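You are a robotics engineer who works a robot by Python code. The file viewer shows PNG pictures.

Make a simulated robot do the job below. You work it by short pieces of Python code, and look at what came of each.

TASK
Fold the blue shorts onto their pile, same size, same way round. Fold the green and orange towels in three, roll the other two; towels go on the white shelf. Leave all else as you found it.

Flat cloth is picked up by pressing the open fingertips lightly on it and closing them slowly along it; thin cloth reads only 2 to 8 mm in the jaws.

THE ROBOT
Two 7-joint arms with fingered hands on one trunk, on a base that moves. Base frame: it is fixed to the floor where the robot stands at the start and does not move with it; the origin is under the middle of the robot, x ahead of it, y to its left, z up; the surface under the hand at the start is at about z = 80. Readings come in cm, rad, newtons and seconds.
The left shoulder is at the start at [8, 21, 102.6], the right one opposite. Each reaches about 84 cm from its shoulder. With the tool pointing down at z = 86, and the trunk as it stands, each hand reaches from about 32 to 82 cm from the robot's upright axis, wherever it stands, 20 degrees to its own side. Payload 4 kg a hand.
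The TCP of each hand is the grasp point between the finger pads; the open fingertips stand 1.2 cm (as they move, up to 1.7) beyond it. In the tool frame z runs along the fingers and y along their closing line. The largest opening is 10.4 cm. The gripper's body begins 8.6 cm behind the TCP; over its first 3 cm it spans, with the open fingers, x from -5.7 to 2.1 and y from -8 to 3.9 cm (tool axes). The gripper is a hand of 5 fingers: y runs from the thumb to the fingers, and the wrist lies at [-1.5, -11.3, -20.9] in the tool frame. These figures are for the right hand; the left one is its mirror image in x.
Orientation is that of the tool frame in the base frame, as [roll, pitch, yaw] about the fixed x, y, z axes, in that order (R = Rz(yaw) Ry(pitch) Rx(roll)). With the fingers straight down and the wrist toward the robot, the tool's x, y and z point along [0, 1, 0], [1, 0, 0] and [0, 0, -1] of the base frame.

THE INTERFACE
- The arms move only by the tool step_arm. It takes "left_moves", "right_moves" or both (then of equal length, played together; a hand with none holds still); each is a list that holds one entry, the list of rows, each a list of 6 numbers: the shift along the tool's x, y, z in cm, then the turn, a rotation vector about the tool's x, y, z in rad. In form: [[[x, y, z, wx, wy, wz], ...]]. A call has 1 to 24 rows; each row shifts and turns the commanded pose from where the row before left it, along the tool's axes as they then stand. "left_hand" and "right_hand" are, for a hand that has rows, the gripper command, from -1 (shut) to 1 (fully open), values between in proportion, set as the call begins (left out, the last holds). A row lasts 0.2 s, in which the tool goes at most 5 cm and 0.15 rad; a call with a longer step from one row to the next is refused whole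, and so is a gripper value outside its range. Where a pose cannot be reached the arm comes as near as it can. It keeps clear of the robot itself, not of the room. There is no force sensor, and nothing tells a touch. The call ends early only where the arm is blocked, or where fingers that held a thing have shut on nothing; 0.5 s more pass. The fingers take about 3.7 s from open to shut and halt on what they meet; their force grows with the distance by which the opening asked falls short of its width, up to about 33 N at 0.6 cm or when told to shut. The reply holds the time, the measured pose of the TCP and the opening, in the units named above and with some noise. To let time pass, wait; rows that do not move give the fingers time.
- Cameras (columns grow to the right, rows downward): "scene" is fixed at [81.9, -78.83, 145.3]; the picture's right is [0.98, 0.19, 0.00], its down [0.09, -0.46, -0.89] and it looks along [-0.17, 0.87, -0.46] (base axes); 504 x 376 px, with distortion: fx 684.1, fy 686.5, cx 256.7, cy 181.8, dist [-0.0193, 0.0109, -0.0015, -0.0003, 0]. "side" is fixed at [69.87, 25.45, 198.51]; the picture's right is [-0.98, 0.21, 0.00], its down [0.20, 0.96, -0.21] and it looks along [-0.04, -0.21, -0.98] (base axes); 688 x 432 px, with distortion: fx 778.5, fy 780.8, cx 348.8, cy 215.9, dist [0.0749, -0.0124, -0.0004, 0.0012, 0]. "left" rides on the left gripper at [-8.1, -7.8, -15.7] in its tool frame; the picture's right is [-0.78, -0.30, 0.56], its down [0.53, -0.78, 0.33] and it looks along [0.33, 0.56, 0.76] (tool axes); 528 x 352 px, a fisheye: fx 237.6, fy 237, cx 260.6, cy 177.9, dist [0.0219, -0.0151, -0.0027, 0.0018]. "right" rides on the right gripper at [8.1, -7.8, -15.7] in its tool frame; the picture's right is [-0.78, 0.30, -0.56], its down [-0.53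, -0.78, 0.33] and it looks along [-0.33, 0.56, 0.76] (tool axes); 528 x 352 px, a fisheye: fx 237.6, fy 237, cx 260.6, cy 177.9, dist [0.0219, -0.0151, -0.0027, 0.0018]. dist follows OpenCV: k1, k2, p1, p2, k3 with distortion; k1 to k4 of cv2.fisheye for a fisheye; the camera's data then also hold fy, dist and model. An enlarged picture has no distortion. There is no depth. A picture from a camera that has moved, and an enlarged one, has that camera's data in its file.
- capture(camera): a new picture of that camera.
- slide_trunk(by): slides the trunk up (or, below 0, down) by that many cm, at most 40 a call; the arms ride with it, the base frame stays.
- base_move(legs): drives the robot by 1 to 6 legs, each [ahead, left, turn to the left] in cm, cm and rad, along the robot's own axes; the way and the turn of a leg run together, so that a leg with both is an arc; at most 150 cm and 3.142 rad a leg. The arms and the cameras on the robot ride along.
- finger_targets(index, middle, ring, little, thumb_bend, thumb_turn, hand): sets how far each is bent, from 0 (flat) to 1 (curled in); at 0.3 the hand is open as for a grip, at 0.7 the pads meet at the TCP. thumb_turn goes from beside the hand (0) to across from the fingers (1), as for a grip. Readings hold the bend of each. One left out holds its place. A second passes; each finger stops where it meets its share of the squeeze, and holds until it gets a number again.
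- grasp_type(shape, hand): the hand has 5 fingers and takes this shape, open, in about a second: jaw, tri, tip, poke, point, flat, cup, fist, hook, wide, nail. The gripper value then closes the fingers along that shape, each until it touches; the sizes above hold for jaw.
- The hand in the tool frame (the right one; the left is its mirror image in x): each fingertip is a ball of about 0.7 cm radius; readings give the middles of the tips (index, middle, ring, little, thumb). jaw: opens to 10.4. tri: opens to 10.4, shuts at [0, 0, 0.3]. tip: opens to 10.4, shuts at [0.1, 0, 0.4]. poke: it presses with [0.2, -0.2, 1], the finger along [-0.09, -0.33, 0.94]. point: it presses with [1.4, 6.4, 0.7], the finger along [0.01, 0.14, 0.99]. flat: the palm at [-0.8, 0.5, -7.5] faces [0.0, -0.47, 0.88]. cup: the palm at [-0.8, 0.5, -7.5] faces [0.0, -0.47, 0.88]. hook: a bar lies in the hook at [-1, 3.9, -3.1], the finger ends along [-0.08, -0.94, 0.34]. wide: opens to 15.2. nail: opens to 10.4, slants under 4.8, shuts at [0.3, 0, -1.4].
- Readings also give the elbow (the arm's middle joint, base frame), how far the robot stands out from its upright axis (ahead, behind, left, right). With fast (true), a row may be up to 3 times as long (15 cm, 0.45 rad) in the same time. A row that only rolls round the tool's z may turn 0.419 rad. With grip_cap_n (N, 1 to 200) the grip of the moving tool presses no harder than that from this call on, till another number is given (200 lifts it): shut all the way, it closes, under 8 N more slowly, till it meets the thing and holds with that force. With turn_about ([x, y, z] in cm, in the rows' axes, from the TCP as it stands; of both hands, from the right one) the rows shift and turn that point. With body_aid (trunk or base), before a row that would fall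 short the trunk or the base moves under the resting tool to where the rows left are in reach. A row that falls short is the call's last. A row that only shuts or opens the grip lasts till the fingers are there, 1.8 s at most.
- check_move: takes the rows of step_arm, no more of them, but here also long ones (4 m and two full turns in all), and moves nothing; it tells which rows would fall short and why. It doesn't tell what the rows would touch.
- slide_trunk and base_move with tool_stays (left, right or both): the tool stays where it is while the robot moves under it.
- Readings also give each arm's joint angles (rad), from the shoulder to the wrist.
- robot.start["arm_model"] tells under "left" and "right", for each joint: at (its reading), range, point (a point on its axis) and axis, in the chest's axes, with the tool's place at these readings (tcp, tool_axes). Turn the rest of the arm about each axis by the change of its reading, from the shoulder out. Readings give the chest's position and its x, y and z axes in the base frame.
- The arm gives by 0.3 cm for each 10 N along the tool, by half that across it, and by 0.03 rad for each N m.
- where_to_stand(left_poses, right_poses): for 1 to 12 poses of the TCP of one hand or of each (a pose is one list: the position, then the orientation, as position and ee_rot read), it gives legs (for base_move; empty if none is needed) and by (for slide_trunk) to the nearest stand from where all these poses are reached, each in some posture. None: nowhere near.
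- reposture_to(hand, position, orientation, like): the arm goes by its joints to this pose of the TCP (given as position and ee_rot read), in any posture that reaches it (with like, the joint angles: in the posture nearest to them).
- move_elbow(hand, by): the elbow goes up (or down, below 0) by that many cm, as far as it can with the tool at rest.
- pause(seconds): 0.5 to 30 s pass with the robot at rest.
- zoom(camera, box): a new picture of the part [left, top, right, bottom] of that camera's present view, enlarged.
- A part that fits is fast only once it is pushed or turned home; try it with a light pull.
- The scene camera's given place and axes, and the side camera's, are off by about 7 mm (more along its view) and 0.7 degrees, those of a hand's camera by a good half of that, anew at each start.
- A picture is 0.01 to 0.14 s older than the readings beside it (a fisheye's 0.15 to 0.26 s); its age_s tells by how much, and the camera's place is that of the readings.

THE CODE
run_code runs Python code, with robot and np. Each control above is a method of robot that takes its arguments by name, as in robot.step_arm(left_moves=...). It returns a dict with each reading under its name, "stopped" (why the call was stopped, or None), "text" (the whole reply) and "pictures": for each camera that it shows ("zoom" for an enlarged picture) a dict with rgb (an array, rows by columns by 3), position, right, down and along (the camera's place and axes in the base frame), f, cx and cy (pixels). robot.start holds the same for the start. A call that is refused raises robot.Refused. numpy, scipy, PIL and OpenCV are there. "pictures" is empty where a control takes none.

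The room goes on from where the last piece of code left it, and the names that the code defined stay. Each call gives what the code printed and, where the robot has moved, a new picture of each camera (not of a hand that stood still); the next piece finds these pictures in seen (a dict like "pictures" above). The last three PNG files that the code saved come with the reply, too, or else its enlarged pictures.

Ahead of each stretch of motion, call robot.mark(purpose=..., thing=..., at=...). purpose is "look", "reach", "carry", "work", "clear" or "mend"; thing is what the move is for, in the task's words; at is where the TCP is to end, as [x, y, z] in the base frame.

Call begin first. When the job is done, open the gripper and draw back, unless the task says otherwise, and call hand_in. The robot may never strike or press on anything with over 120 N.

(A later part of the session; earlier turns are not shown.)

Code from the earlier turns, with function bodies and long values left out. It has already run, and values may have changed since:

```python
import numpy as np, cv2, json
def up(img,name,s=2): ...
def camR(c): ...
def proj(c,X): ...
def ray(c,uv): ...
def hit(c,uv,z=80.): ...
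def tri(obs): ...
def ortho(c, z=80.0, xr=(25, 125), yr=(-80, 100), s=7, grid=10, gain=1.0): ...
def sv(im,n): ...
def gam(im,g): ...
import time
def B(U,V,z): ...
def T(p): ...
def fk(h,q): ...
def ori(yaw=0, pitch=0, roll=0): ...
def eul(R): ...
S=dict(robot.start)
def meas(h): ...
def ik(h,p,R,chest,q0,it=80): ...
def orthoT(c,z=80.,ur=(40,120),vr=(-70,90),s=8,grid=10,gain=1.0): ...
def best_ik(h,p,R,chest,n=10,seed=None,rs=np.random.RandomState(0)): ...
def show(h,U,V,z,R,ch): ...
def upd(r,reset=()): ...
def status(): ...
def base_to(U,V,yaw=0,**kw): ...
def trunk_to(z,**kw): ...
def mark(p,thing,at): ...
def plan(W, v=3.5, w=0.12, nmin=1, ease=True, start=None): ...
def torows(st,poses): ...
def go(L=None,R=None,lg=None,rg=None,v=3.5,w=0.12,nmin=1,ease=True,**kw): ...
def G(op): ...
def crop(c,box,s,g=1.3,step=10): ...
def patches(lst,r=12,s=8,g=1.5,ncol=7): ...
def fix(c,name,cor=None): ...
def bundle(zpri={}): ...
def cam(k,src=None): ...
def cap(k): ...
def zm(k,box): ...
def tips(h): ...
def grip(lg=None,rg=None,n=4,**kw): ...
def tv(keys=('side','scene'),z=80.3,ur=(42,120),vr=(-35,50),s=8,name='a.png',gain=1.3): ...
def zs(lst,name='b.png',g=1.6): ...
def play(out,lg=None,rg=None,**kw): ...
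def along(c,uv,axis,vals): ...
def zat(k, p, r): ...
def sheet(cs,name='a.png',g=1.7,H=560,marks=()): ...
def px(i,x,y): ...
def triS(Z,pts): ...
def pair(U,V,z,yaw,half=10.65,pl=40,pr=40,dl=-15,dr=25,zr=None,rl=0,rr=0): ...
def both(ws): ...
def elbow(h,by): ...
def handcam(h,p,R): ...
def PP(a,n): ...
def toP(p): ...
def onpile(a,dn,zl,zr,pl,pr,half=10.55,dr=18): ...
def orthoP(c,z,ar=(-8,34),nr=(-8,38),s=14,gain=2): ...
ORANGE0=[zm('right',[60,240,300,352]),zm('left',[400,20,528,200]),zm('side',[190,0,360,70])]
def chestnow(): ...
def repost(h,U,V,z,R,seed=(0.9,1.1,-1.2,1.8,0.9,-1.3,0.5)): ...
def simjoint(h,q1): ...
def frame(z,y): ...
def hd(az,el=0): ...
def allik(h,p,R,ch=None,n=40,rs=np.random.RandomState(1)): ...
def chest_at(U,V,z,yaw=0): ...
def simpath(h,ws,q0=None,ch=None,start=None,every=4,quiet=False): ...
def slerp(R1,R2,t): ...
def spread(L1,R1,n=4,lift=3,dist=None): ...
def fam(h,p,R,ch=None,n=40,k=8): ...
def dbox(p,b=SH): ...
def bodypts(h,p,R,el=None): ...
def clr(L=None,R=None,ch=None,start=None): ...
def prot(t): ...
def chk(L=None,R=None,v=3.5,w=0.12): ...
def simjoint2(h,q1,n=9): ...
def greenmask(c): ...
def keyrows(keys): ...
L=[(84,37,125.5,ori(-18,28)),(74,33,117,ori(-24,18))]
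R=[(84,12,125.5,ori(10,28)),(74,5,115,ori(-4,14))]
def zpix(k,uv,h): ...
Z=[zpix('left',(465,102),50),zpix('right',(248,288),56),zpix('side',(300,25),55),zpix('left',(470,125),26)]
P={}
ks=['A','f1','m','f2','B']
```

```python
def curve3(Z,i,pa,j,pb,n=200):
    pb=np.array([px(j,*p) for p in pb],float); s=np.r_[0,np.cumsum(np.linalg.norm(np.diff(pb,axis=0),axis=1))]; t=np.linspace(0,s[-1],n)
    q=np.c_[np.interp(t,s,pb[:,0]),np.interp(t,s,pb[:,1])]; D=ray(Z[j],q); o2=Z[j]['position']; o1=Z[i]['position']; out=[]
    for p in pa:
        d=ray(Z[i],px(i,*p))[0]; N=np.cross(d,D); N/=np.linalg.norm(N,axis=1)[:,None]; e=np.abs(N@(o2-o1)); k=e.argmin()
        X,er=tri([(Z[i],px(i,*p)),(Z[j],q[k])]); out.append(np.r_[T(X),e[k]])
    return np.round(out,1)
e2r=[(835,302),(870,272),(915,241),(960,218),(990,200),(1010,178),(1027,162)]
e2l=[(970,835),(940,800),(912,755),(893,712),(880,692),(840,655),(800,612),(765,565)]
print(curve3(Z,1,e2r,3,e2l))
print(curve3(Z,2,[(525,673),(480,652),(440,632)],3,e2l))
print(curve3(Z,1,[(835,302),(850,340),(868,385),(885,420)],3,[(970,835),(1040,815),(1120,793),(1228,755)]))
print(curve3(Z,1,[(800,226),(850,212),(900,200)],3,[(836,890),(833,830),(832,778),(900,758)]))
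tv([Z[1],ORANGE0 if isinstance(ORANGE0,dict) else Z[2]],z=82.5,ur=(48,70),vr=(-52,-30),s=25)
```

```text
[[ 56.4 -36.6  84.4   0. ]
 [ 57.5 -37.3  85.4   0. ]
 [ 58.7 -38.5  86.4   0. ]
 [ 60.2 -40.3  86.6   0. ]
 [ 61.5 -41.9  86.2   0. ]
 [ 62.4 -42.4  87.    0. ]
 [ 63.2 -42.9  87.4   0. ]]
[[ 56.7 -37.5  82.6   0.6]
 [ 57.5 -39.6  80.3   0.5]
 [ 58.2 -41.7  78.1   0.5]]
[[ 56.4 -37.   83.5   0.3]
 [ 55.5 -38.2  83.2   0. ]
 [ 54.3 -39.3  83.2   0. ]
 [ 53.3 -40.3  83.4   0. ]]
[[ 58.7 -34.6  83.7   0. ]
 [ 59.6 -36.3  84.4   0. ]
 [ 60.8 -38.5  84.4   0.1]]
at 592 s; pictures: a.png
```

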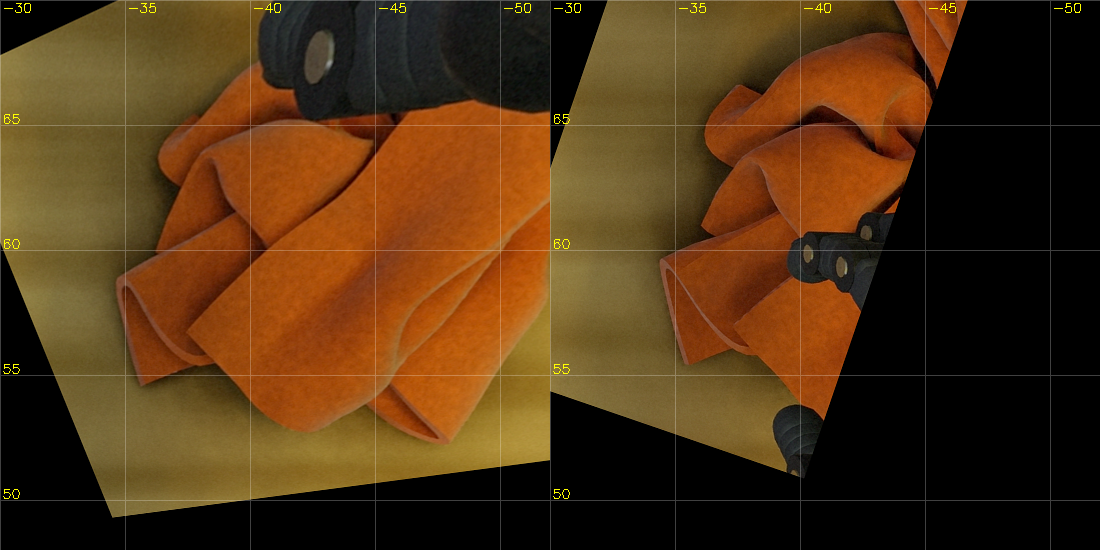

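```python
ch=chest_at(17.2,-8.2,132,-28)
a=np.radians(-28.5); Rz=np.array([[np.cos(a),-np.sin(a)],[np.sin(a),np.cos(a)]])
pl=Rz@(np.array([58.7,-1.8])-[17.2,-8.2])+[17.2,-8.2]; pr=Rz@(np.array([59,-29.8])-[17.2,-8.2])+[17.2,-8.2]; print(pl,pr)
st=(B(*pl,107.2),ori(-52.5,18))
print(simpath('left',[(55,-36,95,ori(-42,10)),(55.5,-40.5,83.5,ori(-40,6))],ch=ch,start=st,every=2)[1:])
```

```text
[ 56.72 -22.38] [ 43.63 -47.13]
  [ 57. -24. 106.] [-0.82  0.04  0.45  2.24  0.03 -1.33 -0.04] e0.0 elbow [ 33.   7. 102.]
  [ 56. -29. 103.] [-0.91  0.12  0.36  2.04 -0.19 -1.26  0.15] e0.0 elbow [ 33.   5. 102.]
  [ 55. -33.  99.] [-0.97  0.2   0.32  1.81 -0.34 -1.19  0.33] e0.0 elbow [ 34.   2. 102.]
  [ 55. -37.  94.] [-1.    0.27  0.31  1.57 -0.44 -1.1   0.48] e0.0 elbow [ 34.   0. 103.]
  [ 55. -39.  88.] [-0.99  0.33  0.31  1.32 -0.49 -0.96  0.58] e0.0 elbow [ 34.  -2. 103.]
  [ 55. -40.  84.] [-0.97  0.38  0.32  1.13 -0.54 -0.85  0.65] e0.0 elbow [ 34.  -3. 104.]
(np.float64(0.3266740557504626), np.float64(0.0052279200542576))
at 592 s; pictures: none, as the robot has not moved
```

```python
mark('reach','orange towel',(55.5,-40.3,83.5))
r=base_to(17.2,-8.2,-28); print(r['stopped'])
L=[(55.3,-35,96,ori(-44,11)),(55.3,-39.5,89.5,ori(-40,6))]
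if chk(L=L): go(L=L)
status()
Z=[zat('left',(56,-39,83),8),zat('right',(56,-39,83),9),zat('side',(56,-39,83),9),cap('right')]
sheet(Z,'a.png',g=1.6)
```

```text
None
9 rows; every row is in reach
t=595.5 base U,V=17.1,-8.1 yaw -27.7 chest z 132.0
left T [ 55.35 -39.48  89.45] cmd-err [ 0.05  0.02 -0.05] rot err 0.000 open 4.28 q [-0.96  0.36  0.27  1.35 -0.47 -1.04  0.56] elbow [ 34.  -2. 103.]
right T [ 43.89 -47.14 105.06] cmd-err [ 0.01  0.01 -0.01] rot err 0.001 open 4.26 q [ 0.13 -0.09 -0.06  2.34 -0.   -1.35 -0.  ] elbow [ 10. -28. 102.]
at 595 s; pictures: scene, right, left, side, a.png
```

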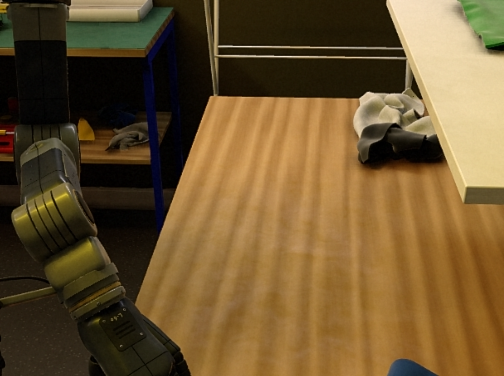

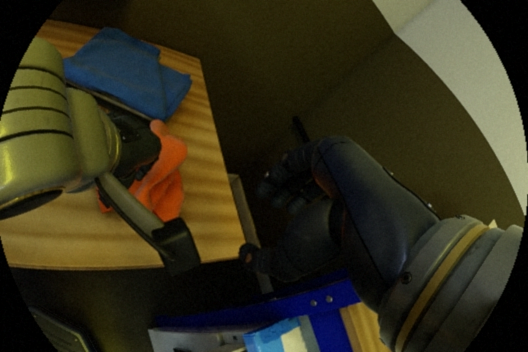

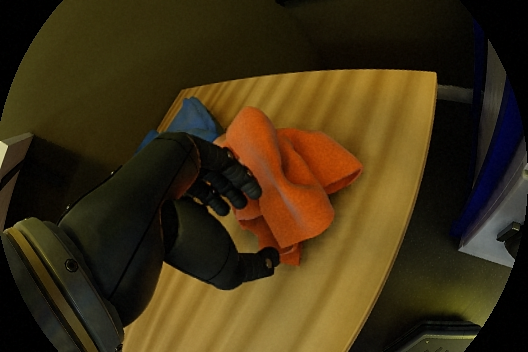

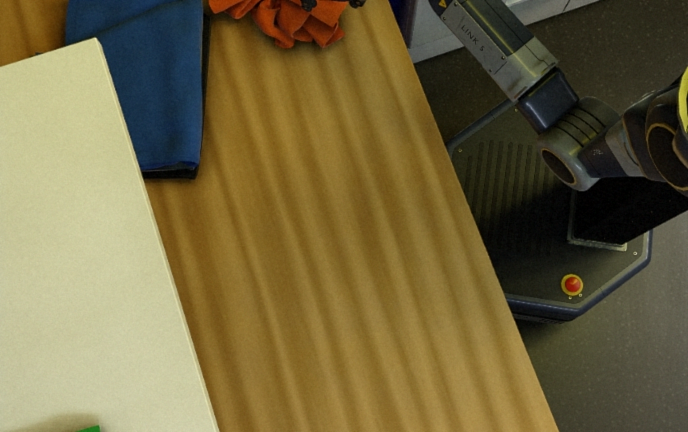

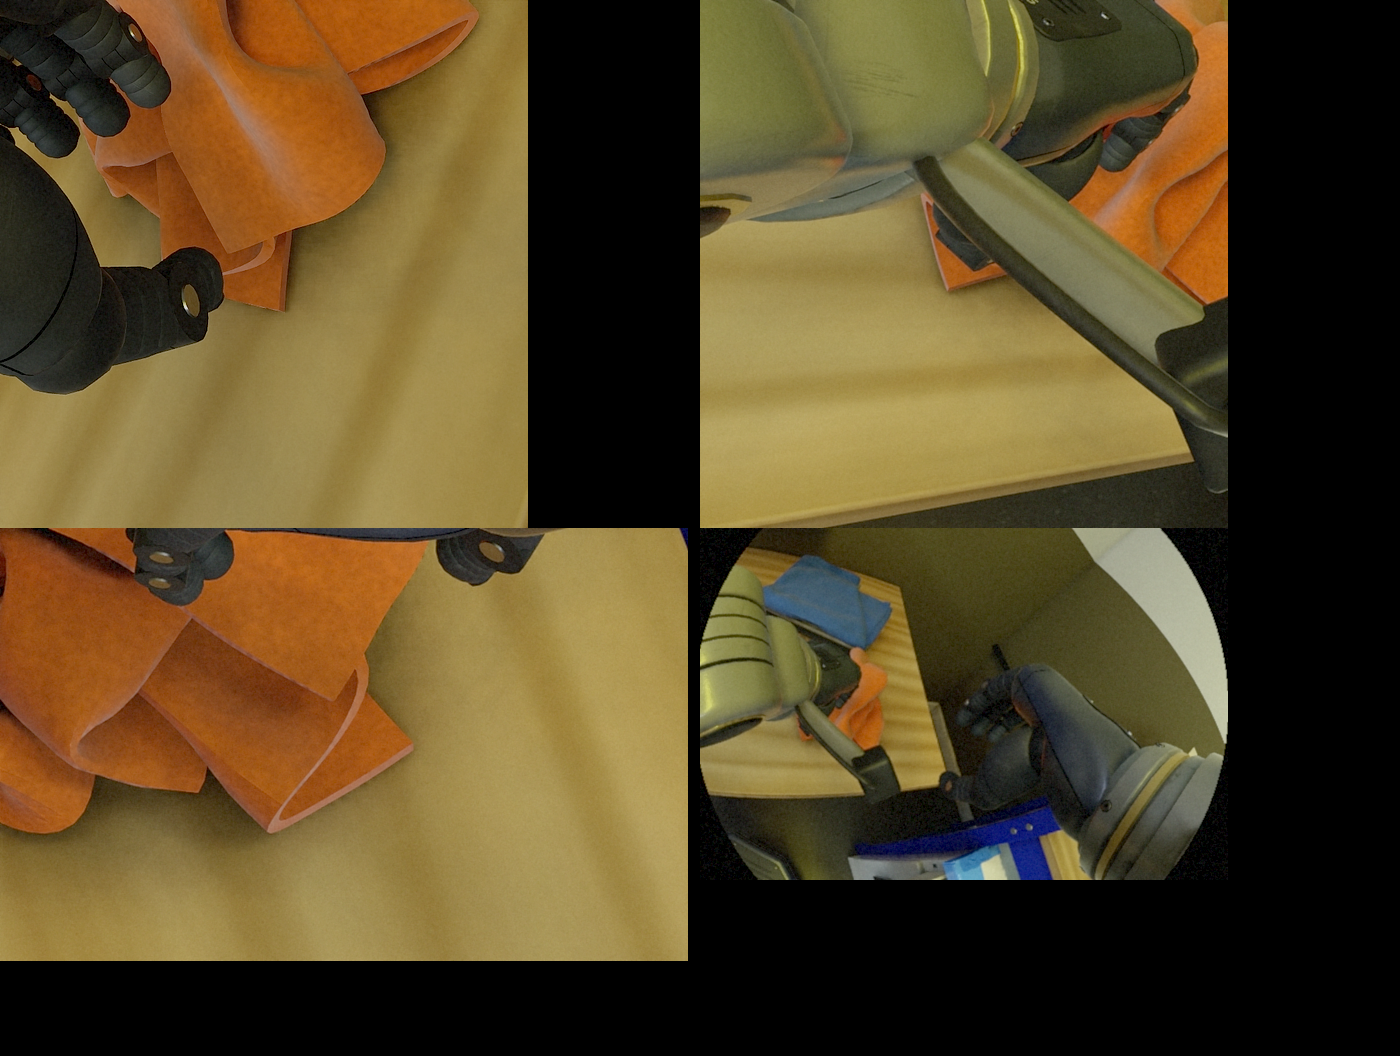

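```python
print('B',triS(Z,{0:(283,311),1:(947,292),2:(413,745)}),triS(Z,{0:(283,311),2:(413,745)}))
print('A',triS(Z,{0:(227,252),2:(332,700)}))
print('m',triS(Z,{0:(274,243),2:(366,675)}))
print('e2',triS(Z,{0:(172,152),2:(192,615)}))
print('B on table',along(Z[0],(283,311),2,[80.5]),along(Z[1],px(1,947,292),2,[80.5]),along(Z[2],px(2,413,745),2,[80.5]))
for uv in [(227,252),(280,234),(330,218),(370,185),(385,150),(172,152)]: print(uv,along(Z[0],uv,2,[82.5,83.5]))
print(tips('left'))
```

```text
B (array([ 55.1, -36.7,  79.8]), [0.14, 0.12, 0.07]) (array([ 55.1, -36.8,  79.8]), [0.08, 0.08])
A (array([ 57. , -37.8,  81.8]), [0.14, 0.14])
m (array([ 55.8, -38.7,  80.8]), [0.26, 0.26])
e2 (array([ 59.8, -40.2,  83.8]), [0.11, 0.11])
B on table [[ 54.8 -36.9  80.5]] [[ 54.9 -36.6  80.5]] [[ 55.1 -36.4  80.5]]
(227, 252) [[ 56.6 -37.9  82.5]
 [ 56.  -38.   83.5]]
(280, 234) [[ 55.  -39.3  82.5]
 [ 54.4 -39.4  83.5]]
(330, 218) [[ 53.5 -40.6  82.5]
 [ 53.1 -40.5  83.5]]
(370, 185) [[ 52.7 -42.1  82.5]
 [ 52.3 -42.   83.5]]
(385, 150) [[ 52.7 -43.3  82.5]
 [ 52.3 -43.2  83.5]]
(172, 152) [[ 61.  -40.3  82.5]
 [ 60.1 -40.3  83.5]]
[[ 57.11 -41.75  89.38]
 [ 58.2  -40.46  89.35]
 [ 59.33 -39.23  89.8 ]
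 [ 60.32 -38.16  90.94]
 [ 53.2  -37.56  88.93]]
at 595 s; pictures: none, as the robot has not moved
```

```python
L=[(55.3,-40.6,86,ori(-46,15)),(55.55,-41.0,83.5,ori(-48,20))]
if chk(L=L): go(L=L,nmin=5)
status(); print(tips('left'))
Z=[zat('left',(55.5,-40,83),6),zat('side',(56,-39,83),7)]
sheet(Z,'a.png',g=1.8)
```

```text
4 rows; every row is in reach
t=596.8 base U,V=17.1,-8.1 yaw -27.7 chest z 132.0
left T [ 55.61 -40.99  83.51] cmd-err [0.06 0.01 0.01] rot err 0.005 open 4.28 q [-0.96  0.24  0.25  1.17 -0.7  -0.53  0.78] elbow [ 34.   1. 102.]
right T [ 43.9  -47.12 105.07] cmd-err [0.02 0.03 0.  ] rot err 0.001 open 4.26 q [ 0.13 -0.09 -0.06  2.34 -0.   -1.35 -0.  ] elbow [ 10. -28. 102.]
[[ 56.98 -43.44  84.12]
 [ 58.25 -42.32  84.09]
 [ 59.47 -41.18  84.55]
 [ 60.42 -40.06  85.67]
 [ 53.89 -38.93  82.31]]
at 597 s; pictures: scene, left, side, a.png
```

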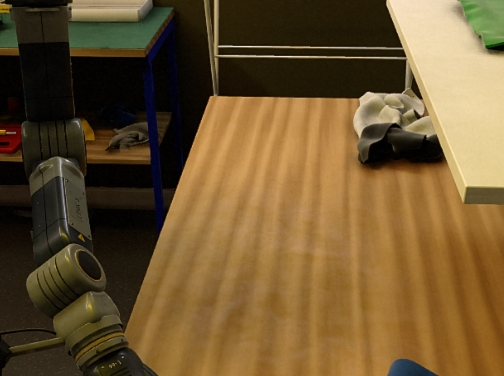

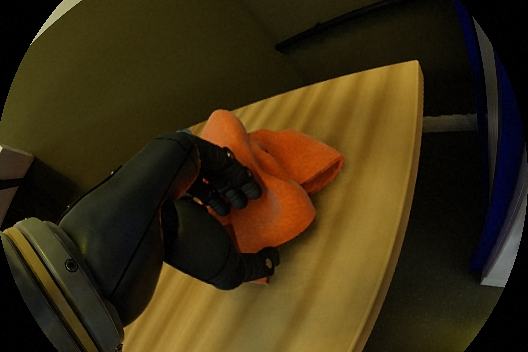

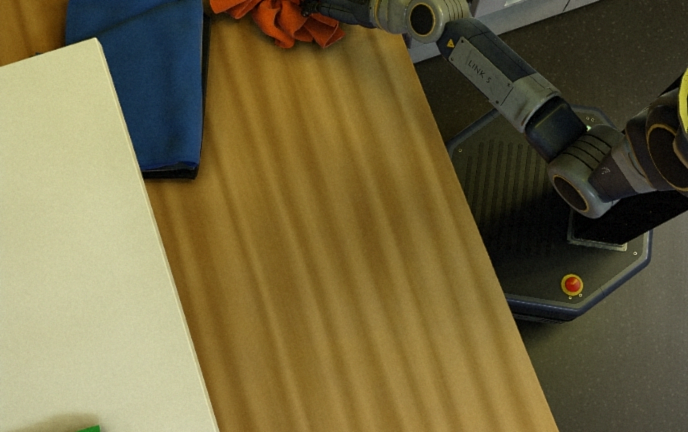

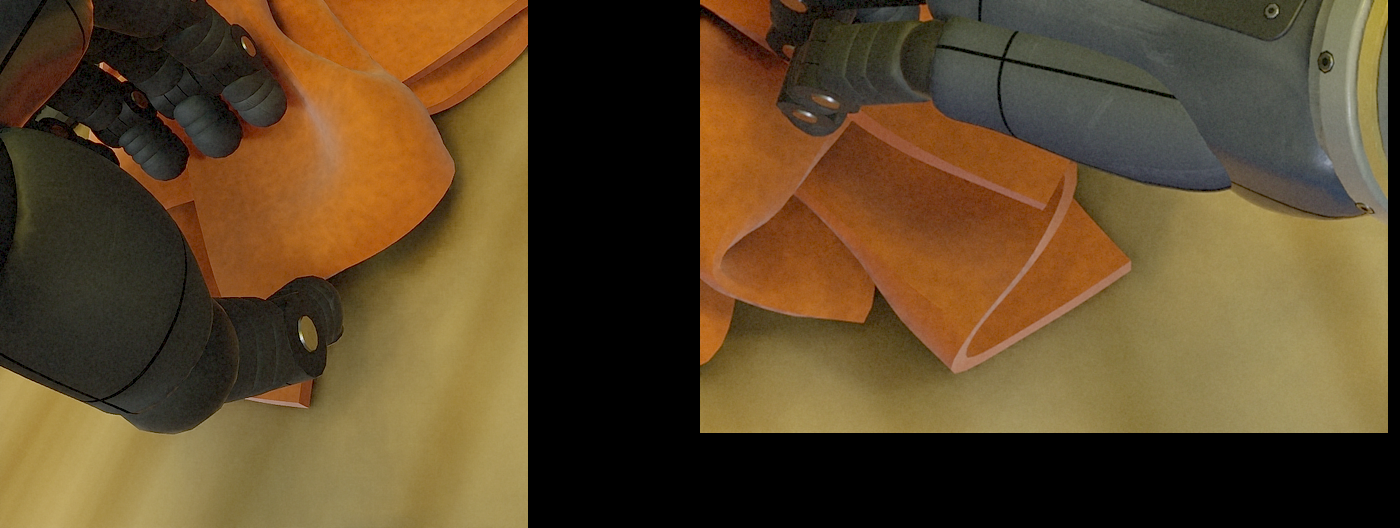

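```python
for uv in [(338,272),(400,238),(250,297)]: print(uv,along(Z[0],uv,2,[81,82,83]))
print(along(Z[1],px(1,1045,207),2,[81.5,82.5]))
```

```text
(338, 272) [[ 54.7 -40.2  81. ]
 [ 53.8 -40.   82. ]
 [ 52.8 -39.8  83. ]]
(400, 238) [[ 53.3 -41.5  81. ]
 [ 52.4 -41.2  82. ]
 [ 51.6 -40.9  83. ]]
(250, 297) [[ 57.4 -38.7  81. ]
 [ 56.3 -38.6  82. ]
 [ 55.1 -38.5  83. ]]
[[ 56.5 -37.7  81.5]
 [ 56.7 -37.2  82.5]]
at 597 s; pictures: none, as the robot has not moved
```

```python
go(L=[(55.45,-40.85,83.1,ori(-48,27))],nmin=2)
grip(lg=-1,n=8,grip_cap_n=20)
print(S['left_opening'],S['left_bend'])
mark('carry','orange towel',(58,-5,140))
go(L=[(54.8,-39,90,ori(-46,25))],nmin=5)
status(); print(tips('left'))
Z=[zat('left',(55.5,-40,86),9),zat('side',(56,-39,85),10),cap('left'),cap('right')]
sheet(Z,'a.png',g=1.8)
```

```text
0.0 [0.69, 0.71, 0.72, 0.72, 0.69, 1.0]
t=603.0 base U,V=17.1,-8.1 yaw -27.7 chest z 132.0
left T [ 54.83 -38.95  89.98] cmd-err [ 0.03  0.05 -0.02] rot err 0.004 open 0.0 q [-1.01  0.12  0.23  1.45 -0.72 -0.66  0.81] elbow [ 34.   5. 102.]
right T [ 43.92 -47.13 105.05] cmd-err [ 0.04  0.02 -0.02] rot err 0.001 open 4.26 q [ 0.13 -0.09 -0.06  2.34 -0.   -1.35 -0.  ] elbow [ 10. -28. 102.]
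[[ 54.81 -39.73  89.69]
 [ 55.89 -38.38  89.78]
 [ 56.83 -37.01  90.03]
 [ 57.62 -35.69  91.19]
 [ 54.16 -38.33  89.1 ]]
at 603 s; pictures: scene, left, side, a.png
```

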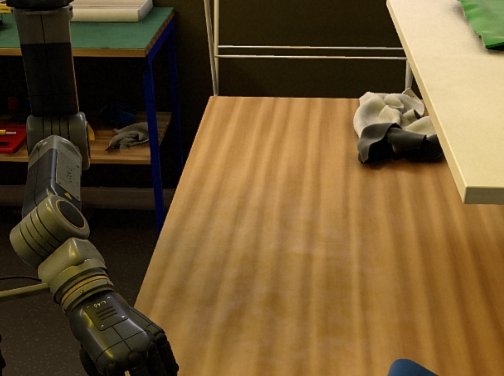

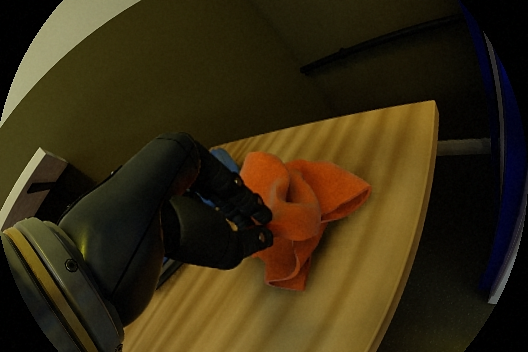

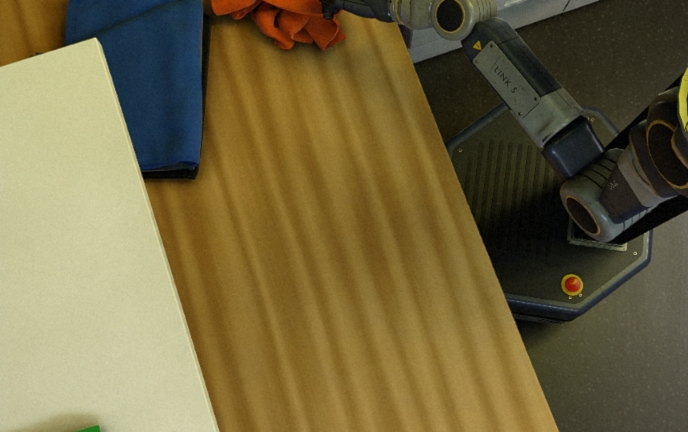

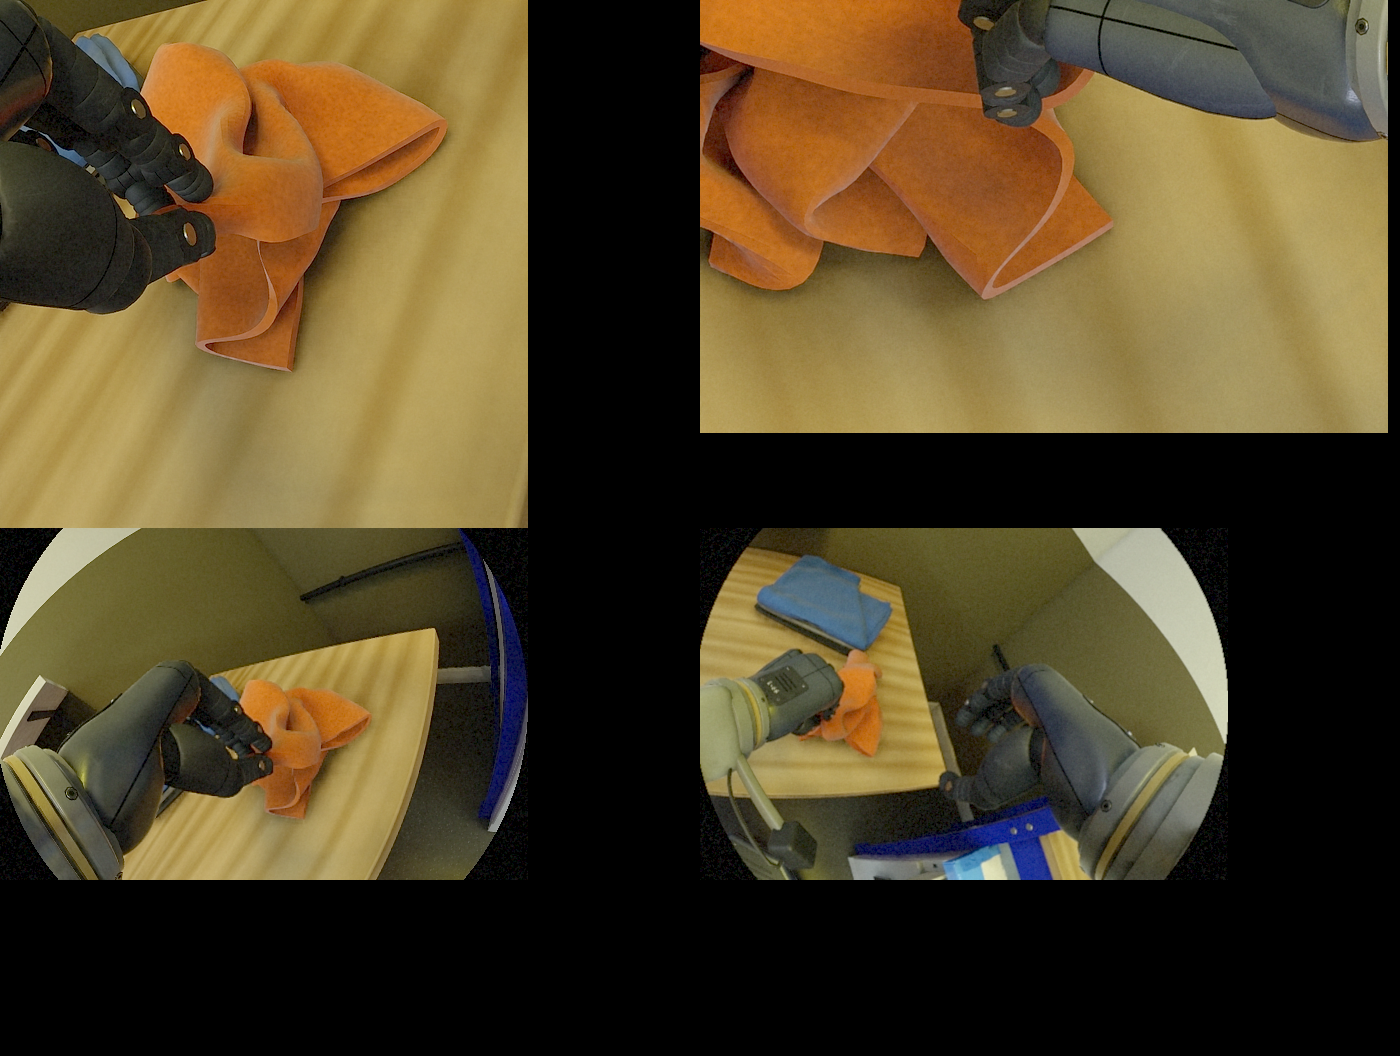

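```python
L=[(55,-36,102,ori(-44,30)),(58,-30,116,ori(-42,45)),(61,-24,128,ori(-42,58))]
print(simpath('left',L,every=3)[1:]); print(chk(L=L), clr(L))
```

```text
[ 55. -39.  91.] [-1.01  0.12  0.23  1.5  -0.71 -0.69  0.79] e0.0 elbow [ 33.   5. 102.]
  [ 55. -36. 101.] [-1.02  0.1   0.22  1.79 -0.63 -0.88  0.64] e0.0 elbow [ 33.   5. 102.]
  [ 56. -33. 110.] [-1.    0.06  0.23  2.05 -0.62 -0.93  0.53] e0.0 elbow [ 33.   6. 102.]
  [ 59. -29. 119.] [-0.93  0.08  0.29  2.26 -0.51 -0.92  0.34] e0.0 elbow [ 33.   6. 102.]
  [ 61. -25. 127.] [-0.8   0.19  0.36  2.41 -0.23 -0.95  0.06] e0.0 elbow [ 34.   3. 102.]
  [ 61. -24. 128.] [-0.77  0.22  0.38  2.43 -0.18 -0.97  0.01] e0.0 elbow [ 35.   2. 102.]
(np.float64(0.13764369949037691), np.float64(0.019503499957164945))
14 rows; every row is in reach
left shelf clr [31.9 30.9 29.6 28.5 27.8 27.1 26.6 26.2 26.1 26.5 27.1 27.9 28.8 29.3] min 26.1 | table clr min 12.8
True 26.13022319985718
at 603 s; pictures: scene, side
```

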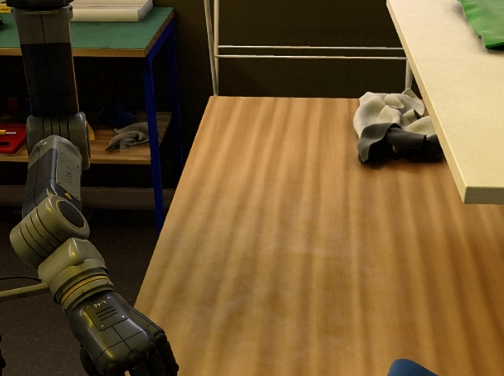

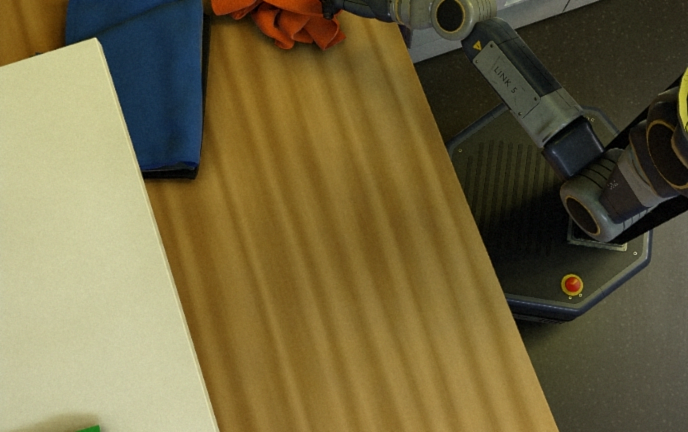

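```python
L=[(56,-36,102,ori(-44,30)),(60,-31,116,ori(-42,45)),(64,-27,127,ori(-42,58))]
if chk(L=L):
    go(L=L,v=3.0)
    trunk_to(143)
    r=base_to(13,8,0); print(r['stopped'])
    robot.pause(seconds=0.6)
status()
Z=[cap('scene'),cap('side'),cap('left'),cap('right')]
sheet(Z,'a.png',g=1.5)
```

```text
13 rows; every row is in reach
None
t=611.6 base U,V=12.8,7.6 yaw 0.0 chest z 143.0
left T [ 63.23  13.19 137.94] cmd-err [0. 0. 0.] rot err 0.000 open 0.0 q [-0.78  0.28  0.41  2.28 -0.16 -0.87 -0.02] elbow [ 25.  24. 114.]
right T [ 54.81 -13.99 116.12] cmd-err [0. 0. 0.] rot err 0.000 open 4.26 q [ 0.12 -0.09 -0.05  2.34 -0.   -1.35 -0.  ] elbow [ 16. -13. 113.]
at 614 s; pictures: scene, right, left, side, a.png
```

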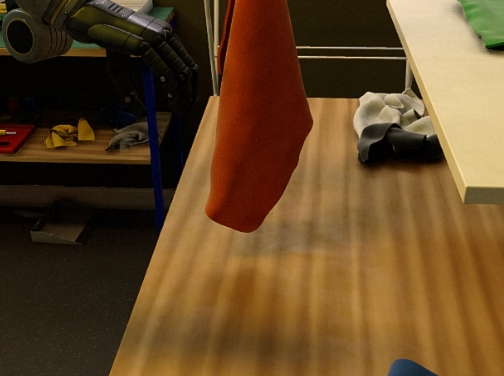

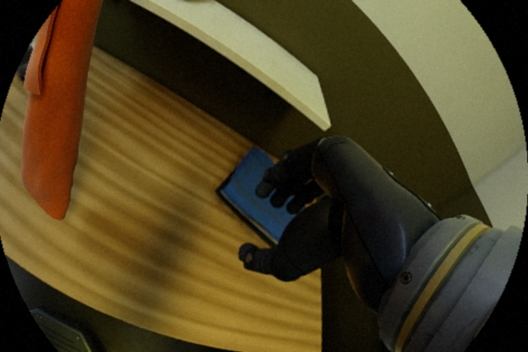

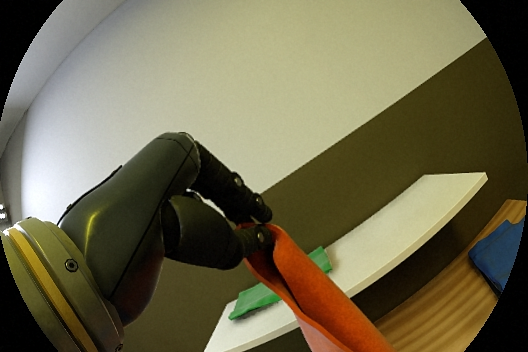

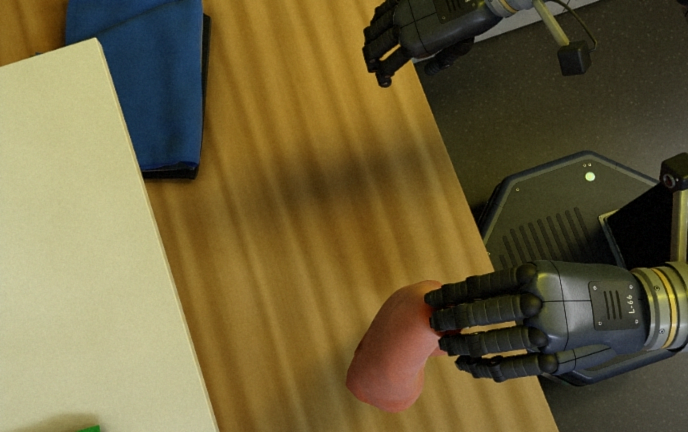

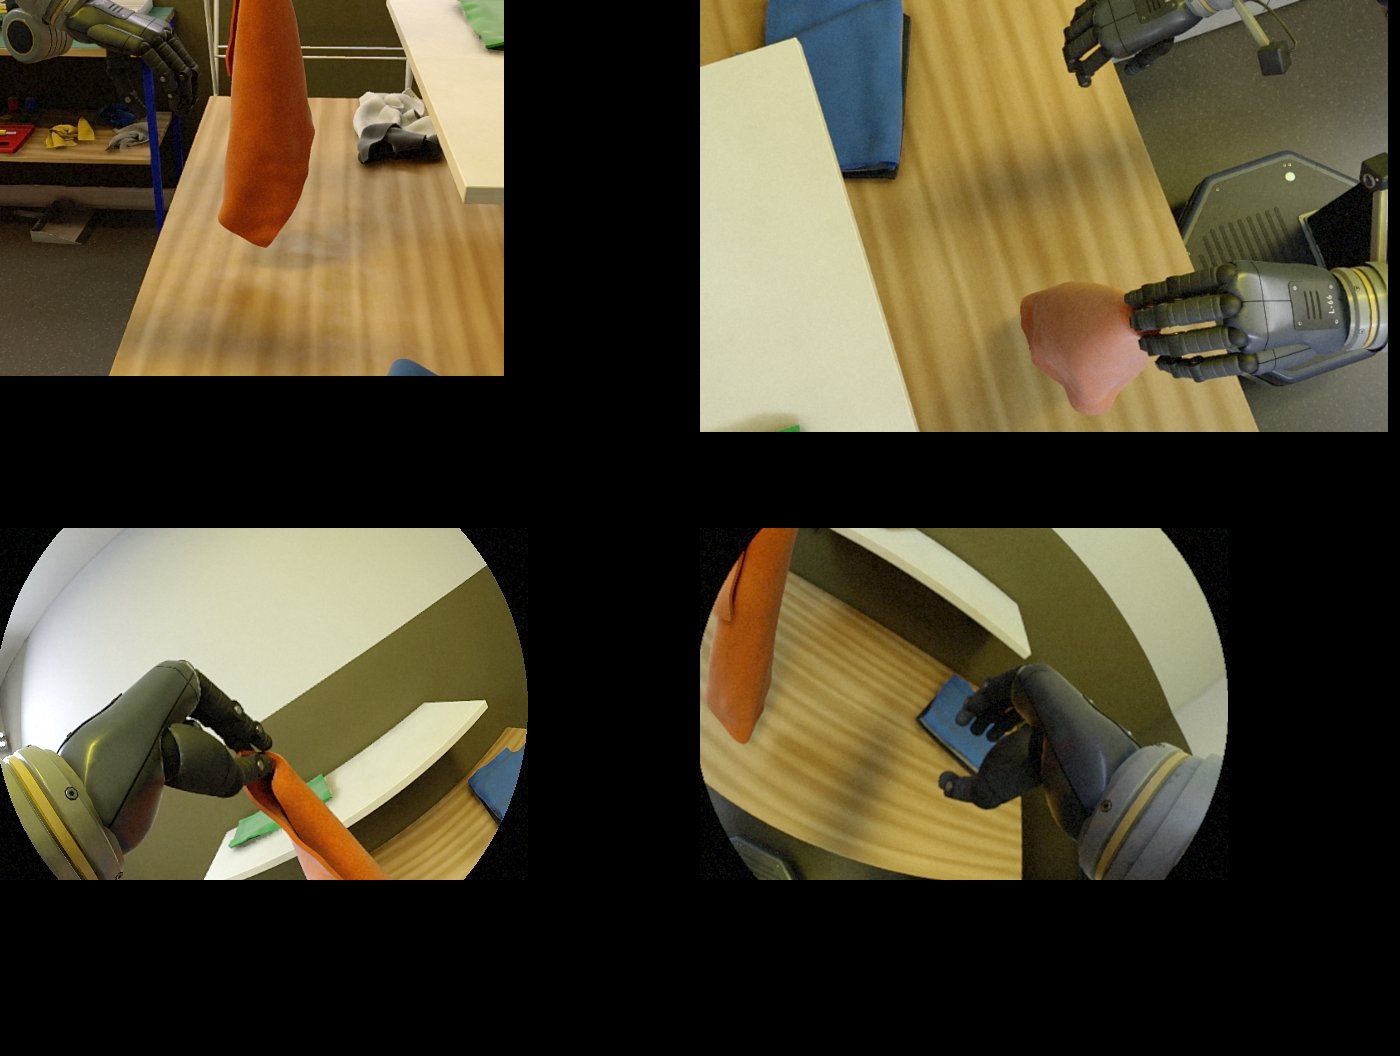

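```python
time.sleep(2.5)
Z=[zat('scene',(62,14,110),12),zat('right',(62,14,113),12),zat('left',(62,14,125),12),zat('side',(62,14,115),12)]
sheet(Z,'a.png',g=1.7)
Z2=[cap('scene'),cap('right'),cap('left'),zat('scene',(64,14,97),14)]
sheet(Z2,'b.png',g=1.7)
```

```text
at 621 s; pictures: a.png, b.png
```

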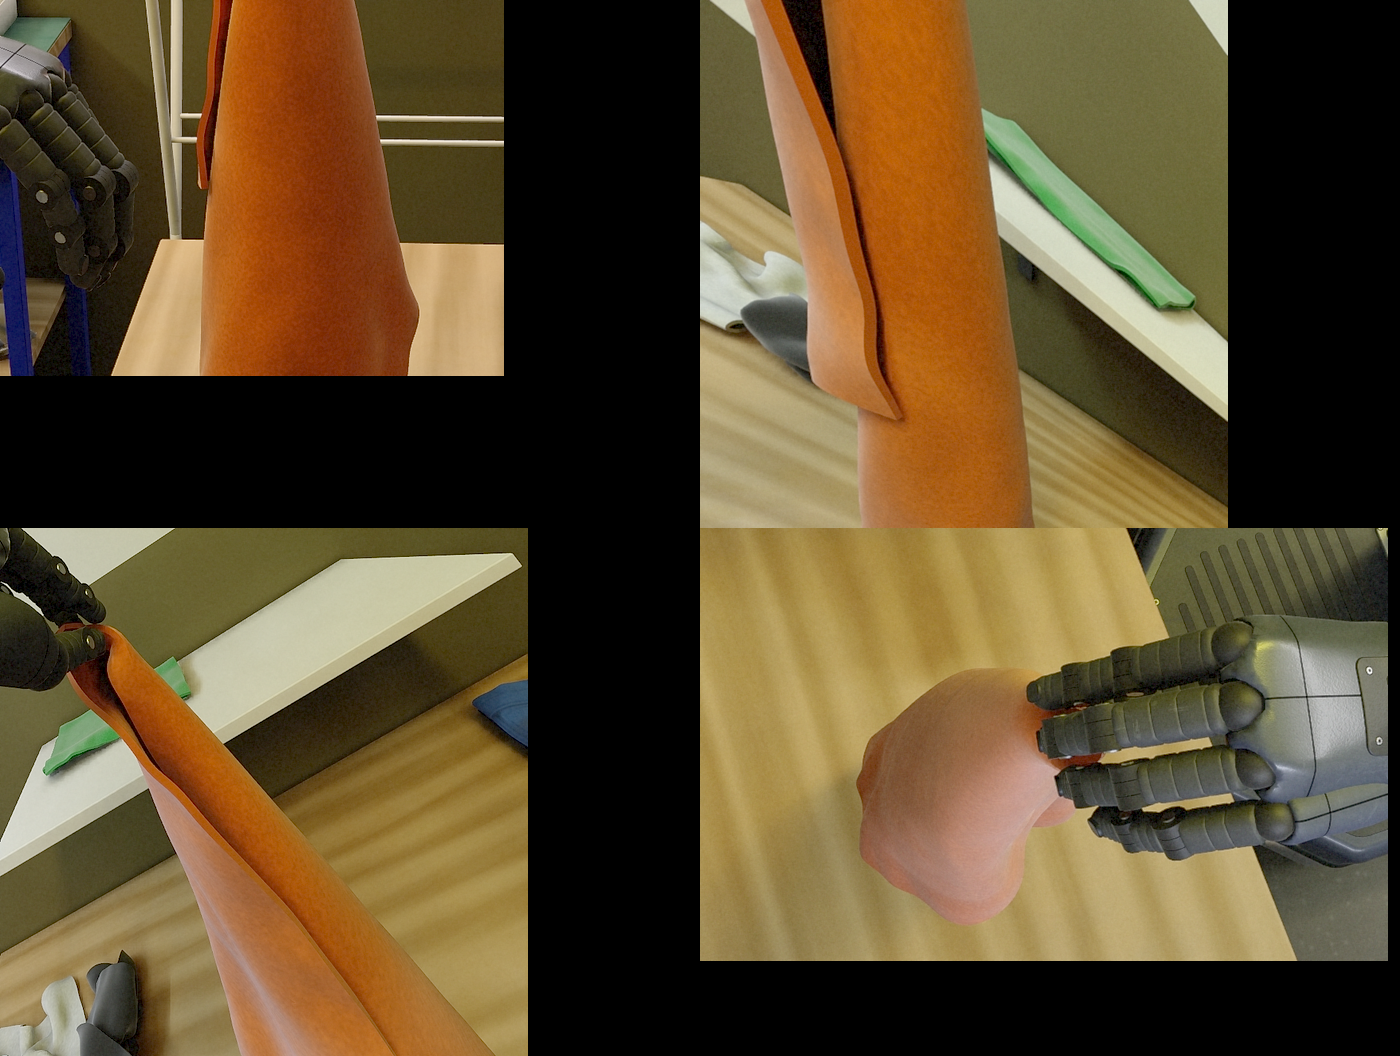

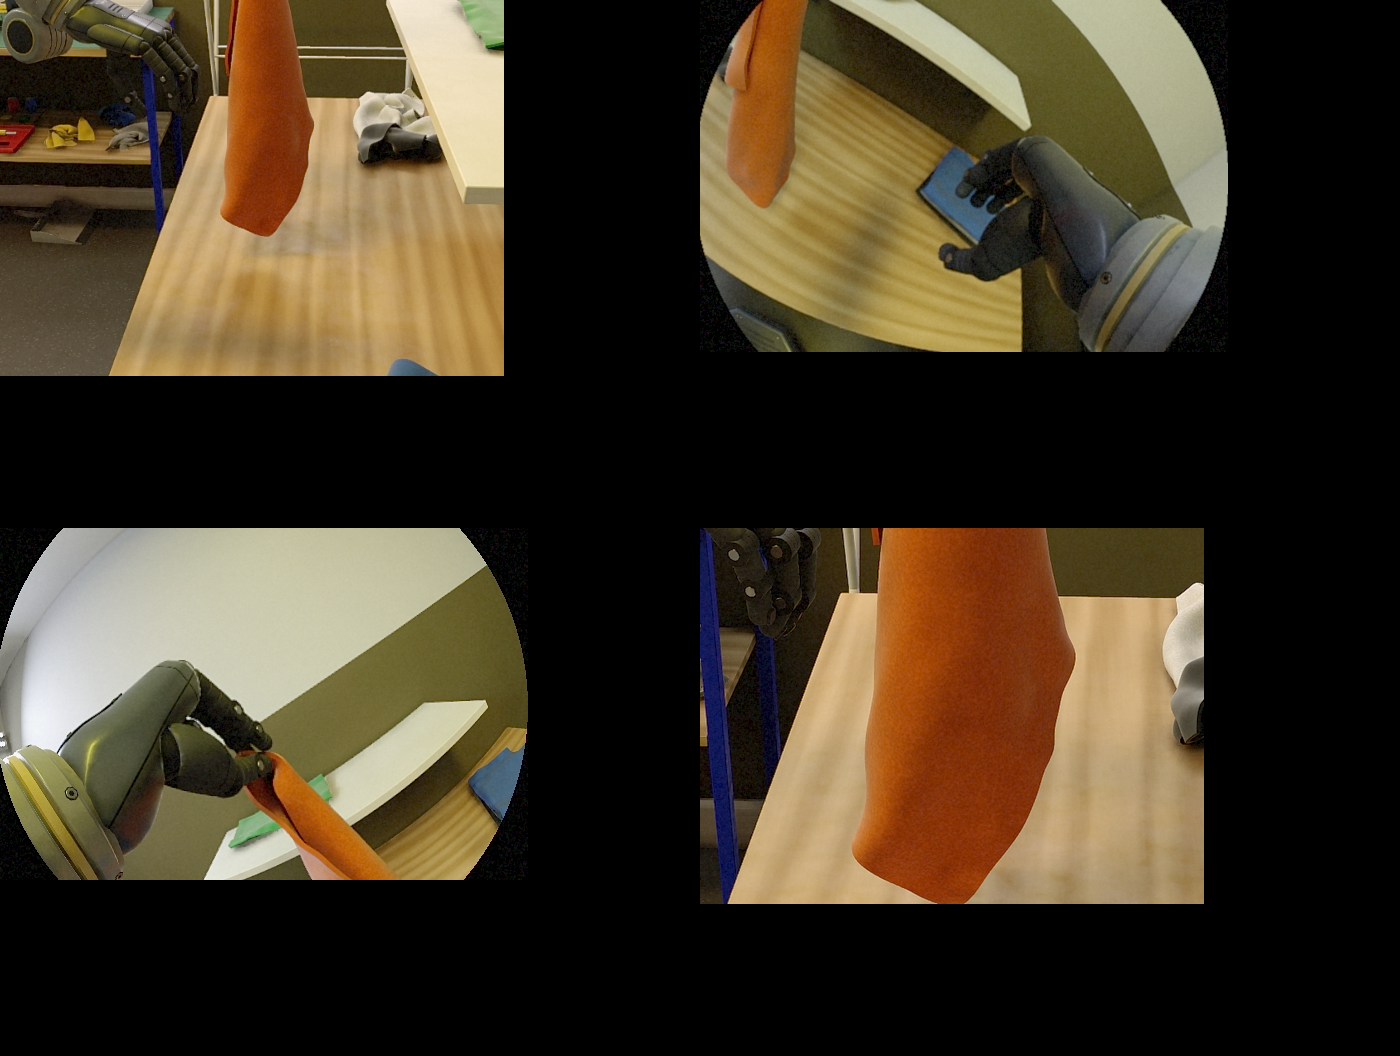

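```python
def ormask(c):
    im=c['rgb'].astype(float); return (im[...,0]>1.9*im[...,1])&(im[...,0]>60)&(im[...,0]>3*im[...,2])
for i in range(8):
    c=cap('side'); m=ormask(c); m[:250]=0; ys,xs=np.nonzero(c['rgb'][250:,300:470,0].astype(float)>1.45*c['rgb'][250:,300:470,1])
    print(xs.mean().round(1),ys.mean().round(1),end=' | '); time.sleep(0.25)
Z=[zat('scene',(61,14,111),6),zat('right',(61,14,112),6),zat('left',(61,14,118),9),zat('side',(62,14,112),8)]
sheet(Z,'a.png',g=1.9)
```

```text
89.0 92.9 | 89.0 93.3 | 89.1 93.6 | 89.1 93.2 | 89.0 93.1 | 89.0 92.9 | 89.3 93.4 | 89.2 93.4 |
at 624 s; pictures: a.png
```

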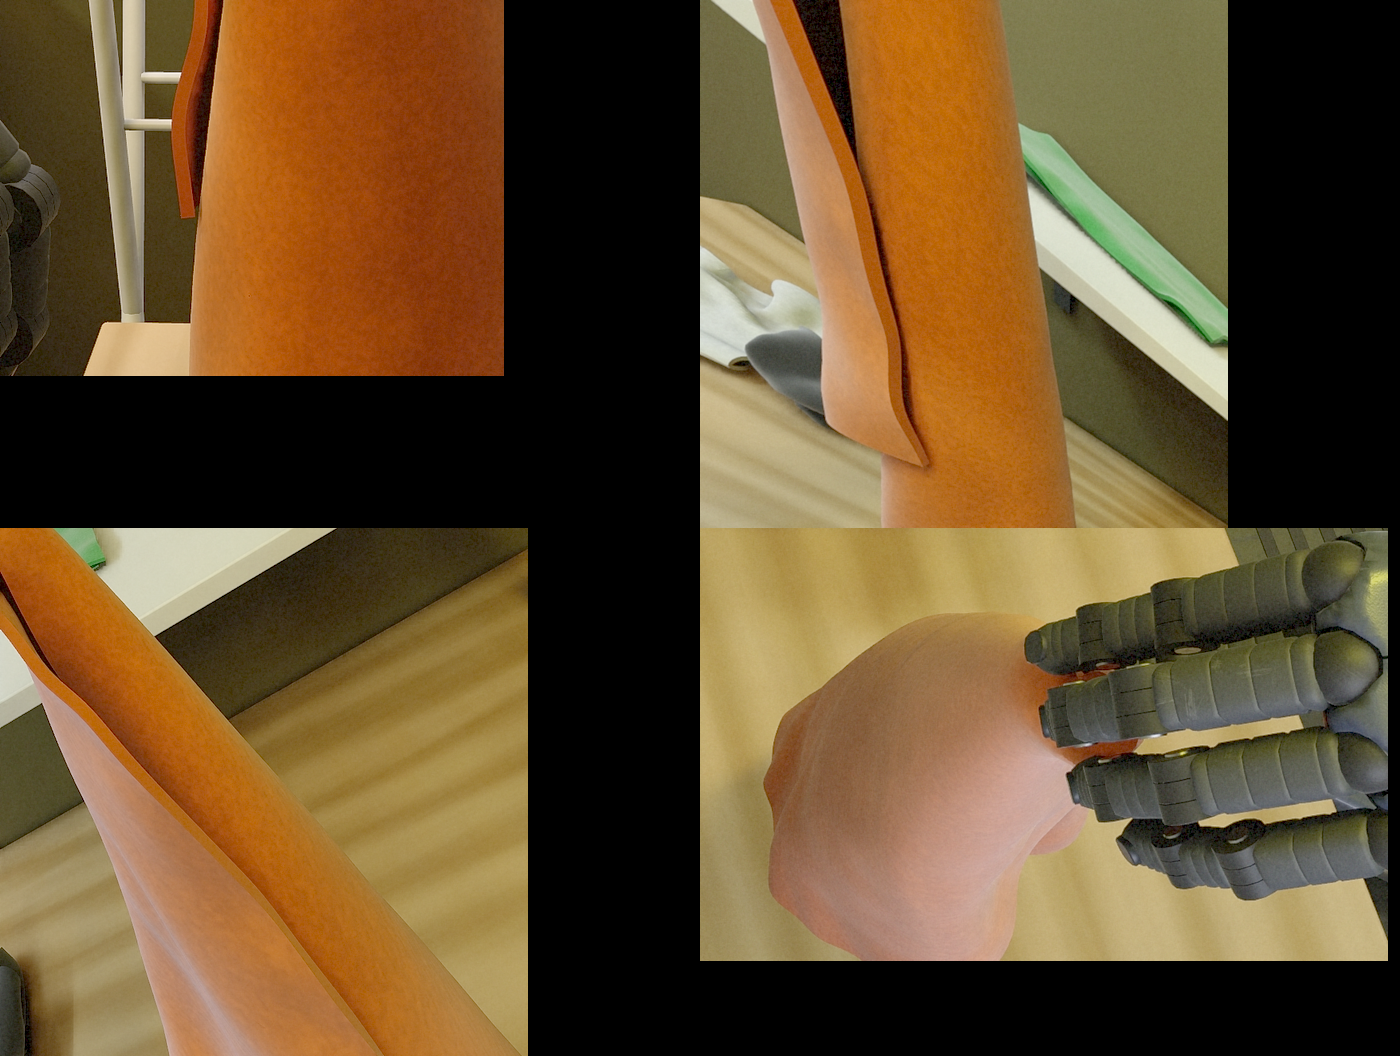

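```python
Sx=triS(Z,{0:(184,217),1:(924,464)}); print(Sx)
print(curve3(Z,1,[(924,464),(900,410),(890,340),(868,250),(845,165),(810,85),(780,10)],0,[(184,217),(178,160),(178,110),(190,50),(205,0)]))
print(curve3(Z,1,[(900,410),(890,340),(868,250),(845,165),(810,85),(780,10)],2,[(382,1054),(320,975),(255,890),(190,825),(130,760),(95,715),(50,672),(20,635)]))
print('flap left end',along(Z[1],px(1,827,420),0,[58,59,60,61]))
print('body near sil.',along(Z[1],px(1,883,470),0,[60,61,62]), along(Z[0],(197,230),1,[9,11,13]))
print('body right sil',along(Z[1],px(1,1067,450),1,[8,9,10,11]))
print('small cone',along(Z[3],px(3,1045,853),2,[111,113]),along(Z[3],px(3,1083,815),2,[111,113]))
print('body side',[along(Z[3],px(3,*p),2,[100])[0] for p in [(1020,618),(930,615),(790,712),(770,885),(1000,958),(1030,850)]])
```

```text
(array([ 59.2,  11.1, 111.2]), [0.1, 0.1])
[[ 59.1  11.  111.4   0. ]
 [ 59.   11.3 114.2   0. ]
 [ 59.6  11.5 117.    0. ]
 [ 60.1  11.9 118.7   2. ]
 [ 60.2  11.8 119.8   4.1]
 [ 60.2  11.8 120.6   5.5]
 [ 60.   11.6 121.2   6.6]]
[[ 60.4  11.7 114.    1.9]
 [ 59.4  11.3 117.2   0. ]
 [ 59.8  11.6 119.9   0. ]
 [ 60.1  11.9 121.9   0. ]
 [ 60.   12.2 123.3   0. ]
 [ 60.1  12.5 124.4   0. ]]
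flap left end [[ 58.   13.4 112.2]
 [ 59.   14.7 111. ]
 [ 60.   16.  109.8]
 [ 61.   17.3 108.5]]
body near sil. [[ 60.   14.2 108.1]
 [ 61.   15.4 106.8]
 [ 62.   16.6 105.4]] [[ 59.8   9.  111.5]
 [ 59.5  11.  110.7]
 [ 59.2  13.  110. ]]
body right sil [[ 64.8   8.  112.9]
 [ 66.5   9.  111.6]
 [ 68.1  10.  110.3]
 [ 69.7  11.  109. ]]
small cone [[ 63.2  17.6 111. ]
 [ 63.4  17.6 113. ]] [[ 61.4  16.8 111. ]
 [ 61.7  16.8 113. ]]
body side [array([ 59.8,   8.3, 100. ]), array([ 63.3,   7. , 100. ]), array([ 70.1,   8.9, 100. ]), array([ 73.1,  15.3, 100. ]), array([ 65.2,  21. , 100. ]), array([ 62.6,  17.4, 100. ])]
at 624 s; pictures: none, as the robot has not moved
```

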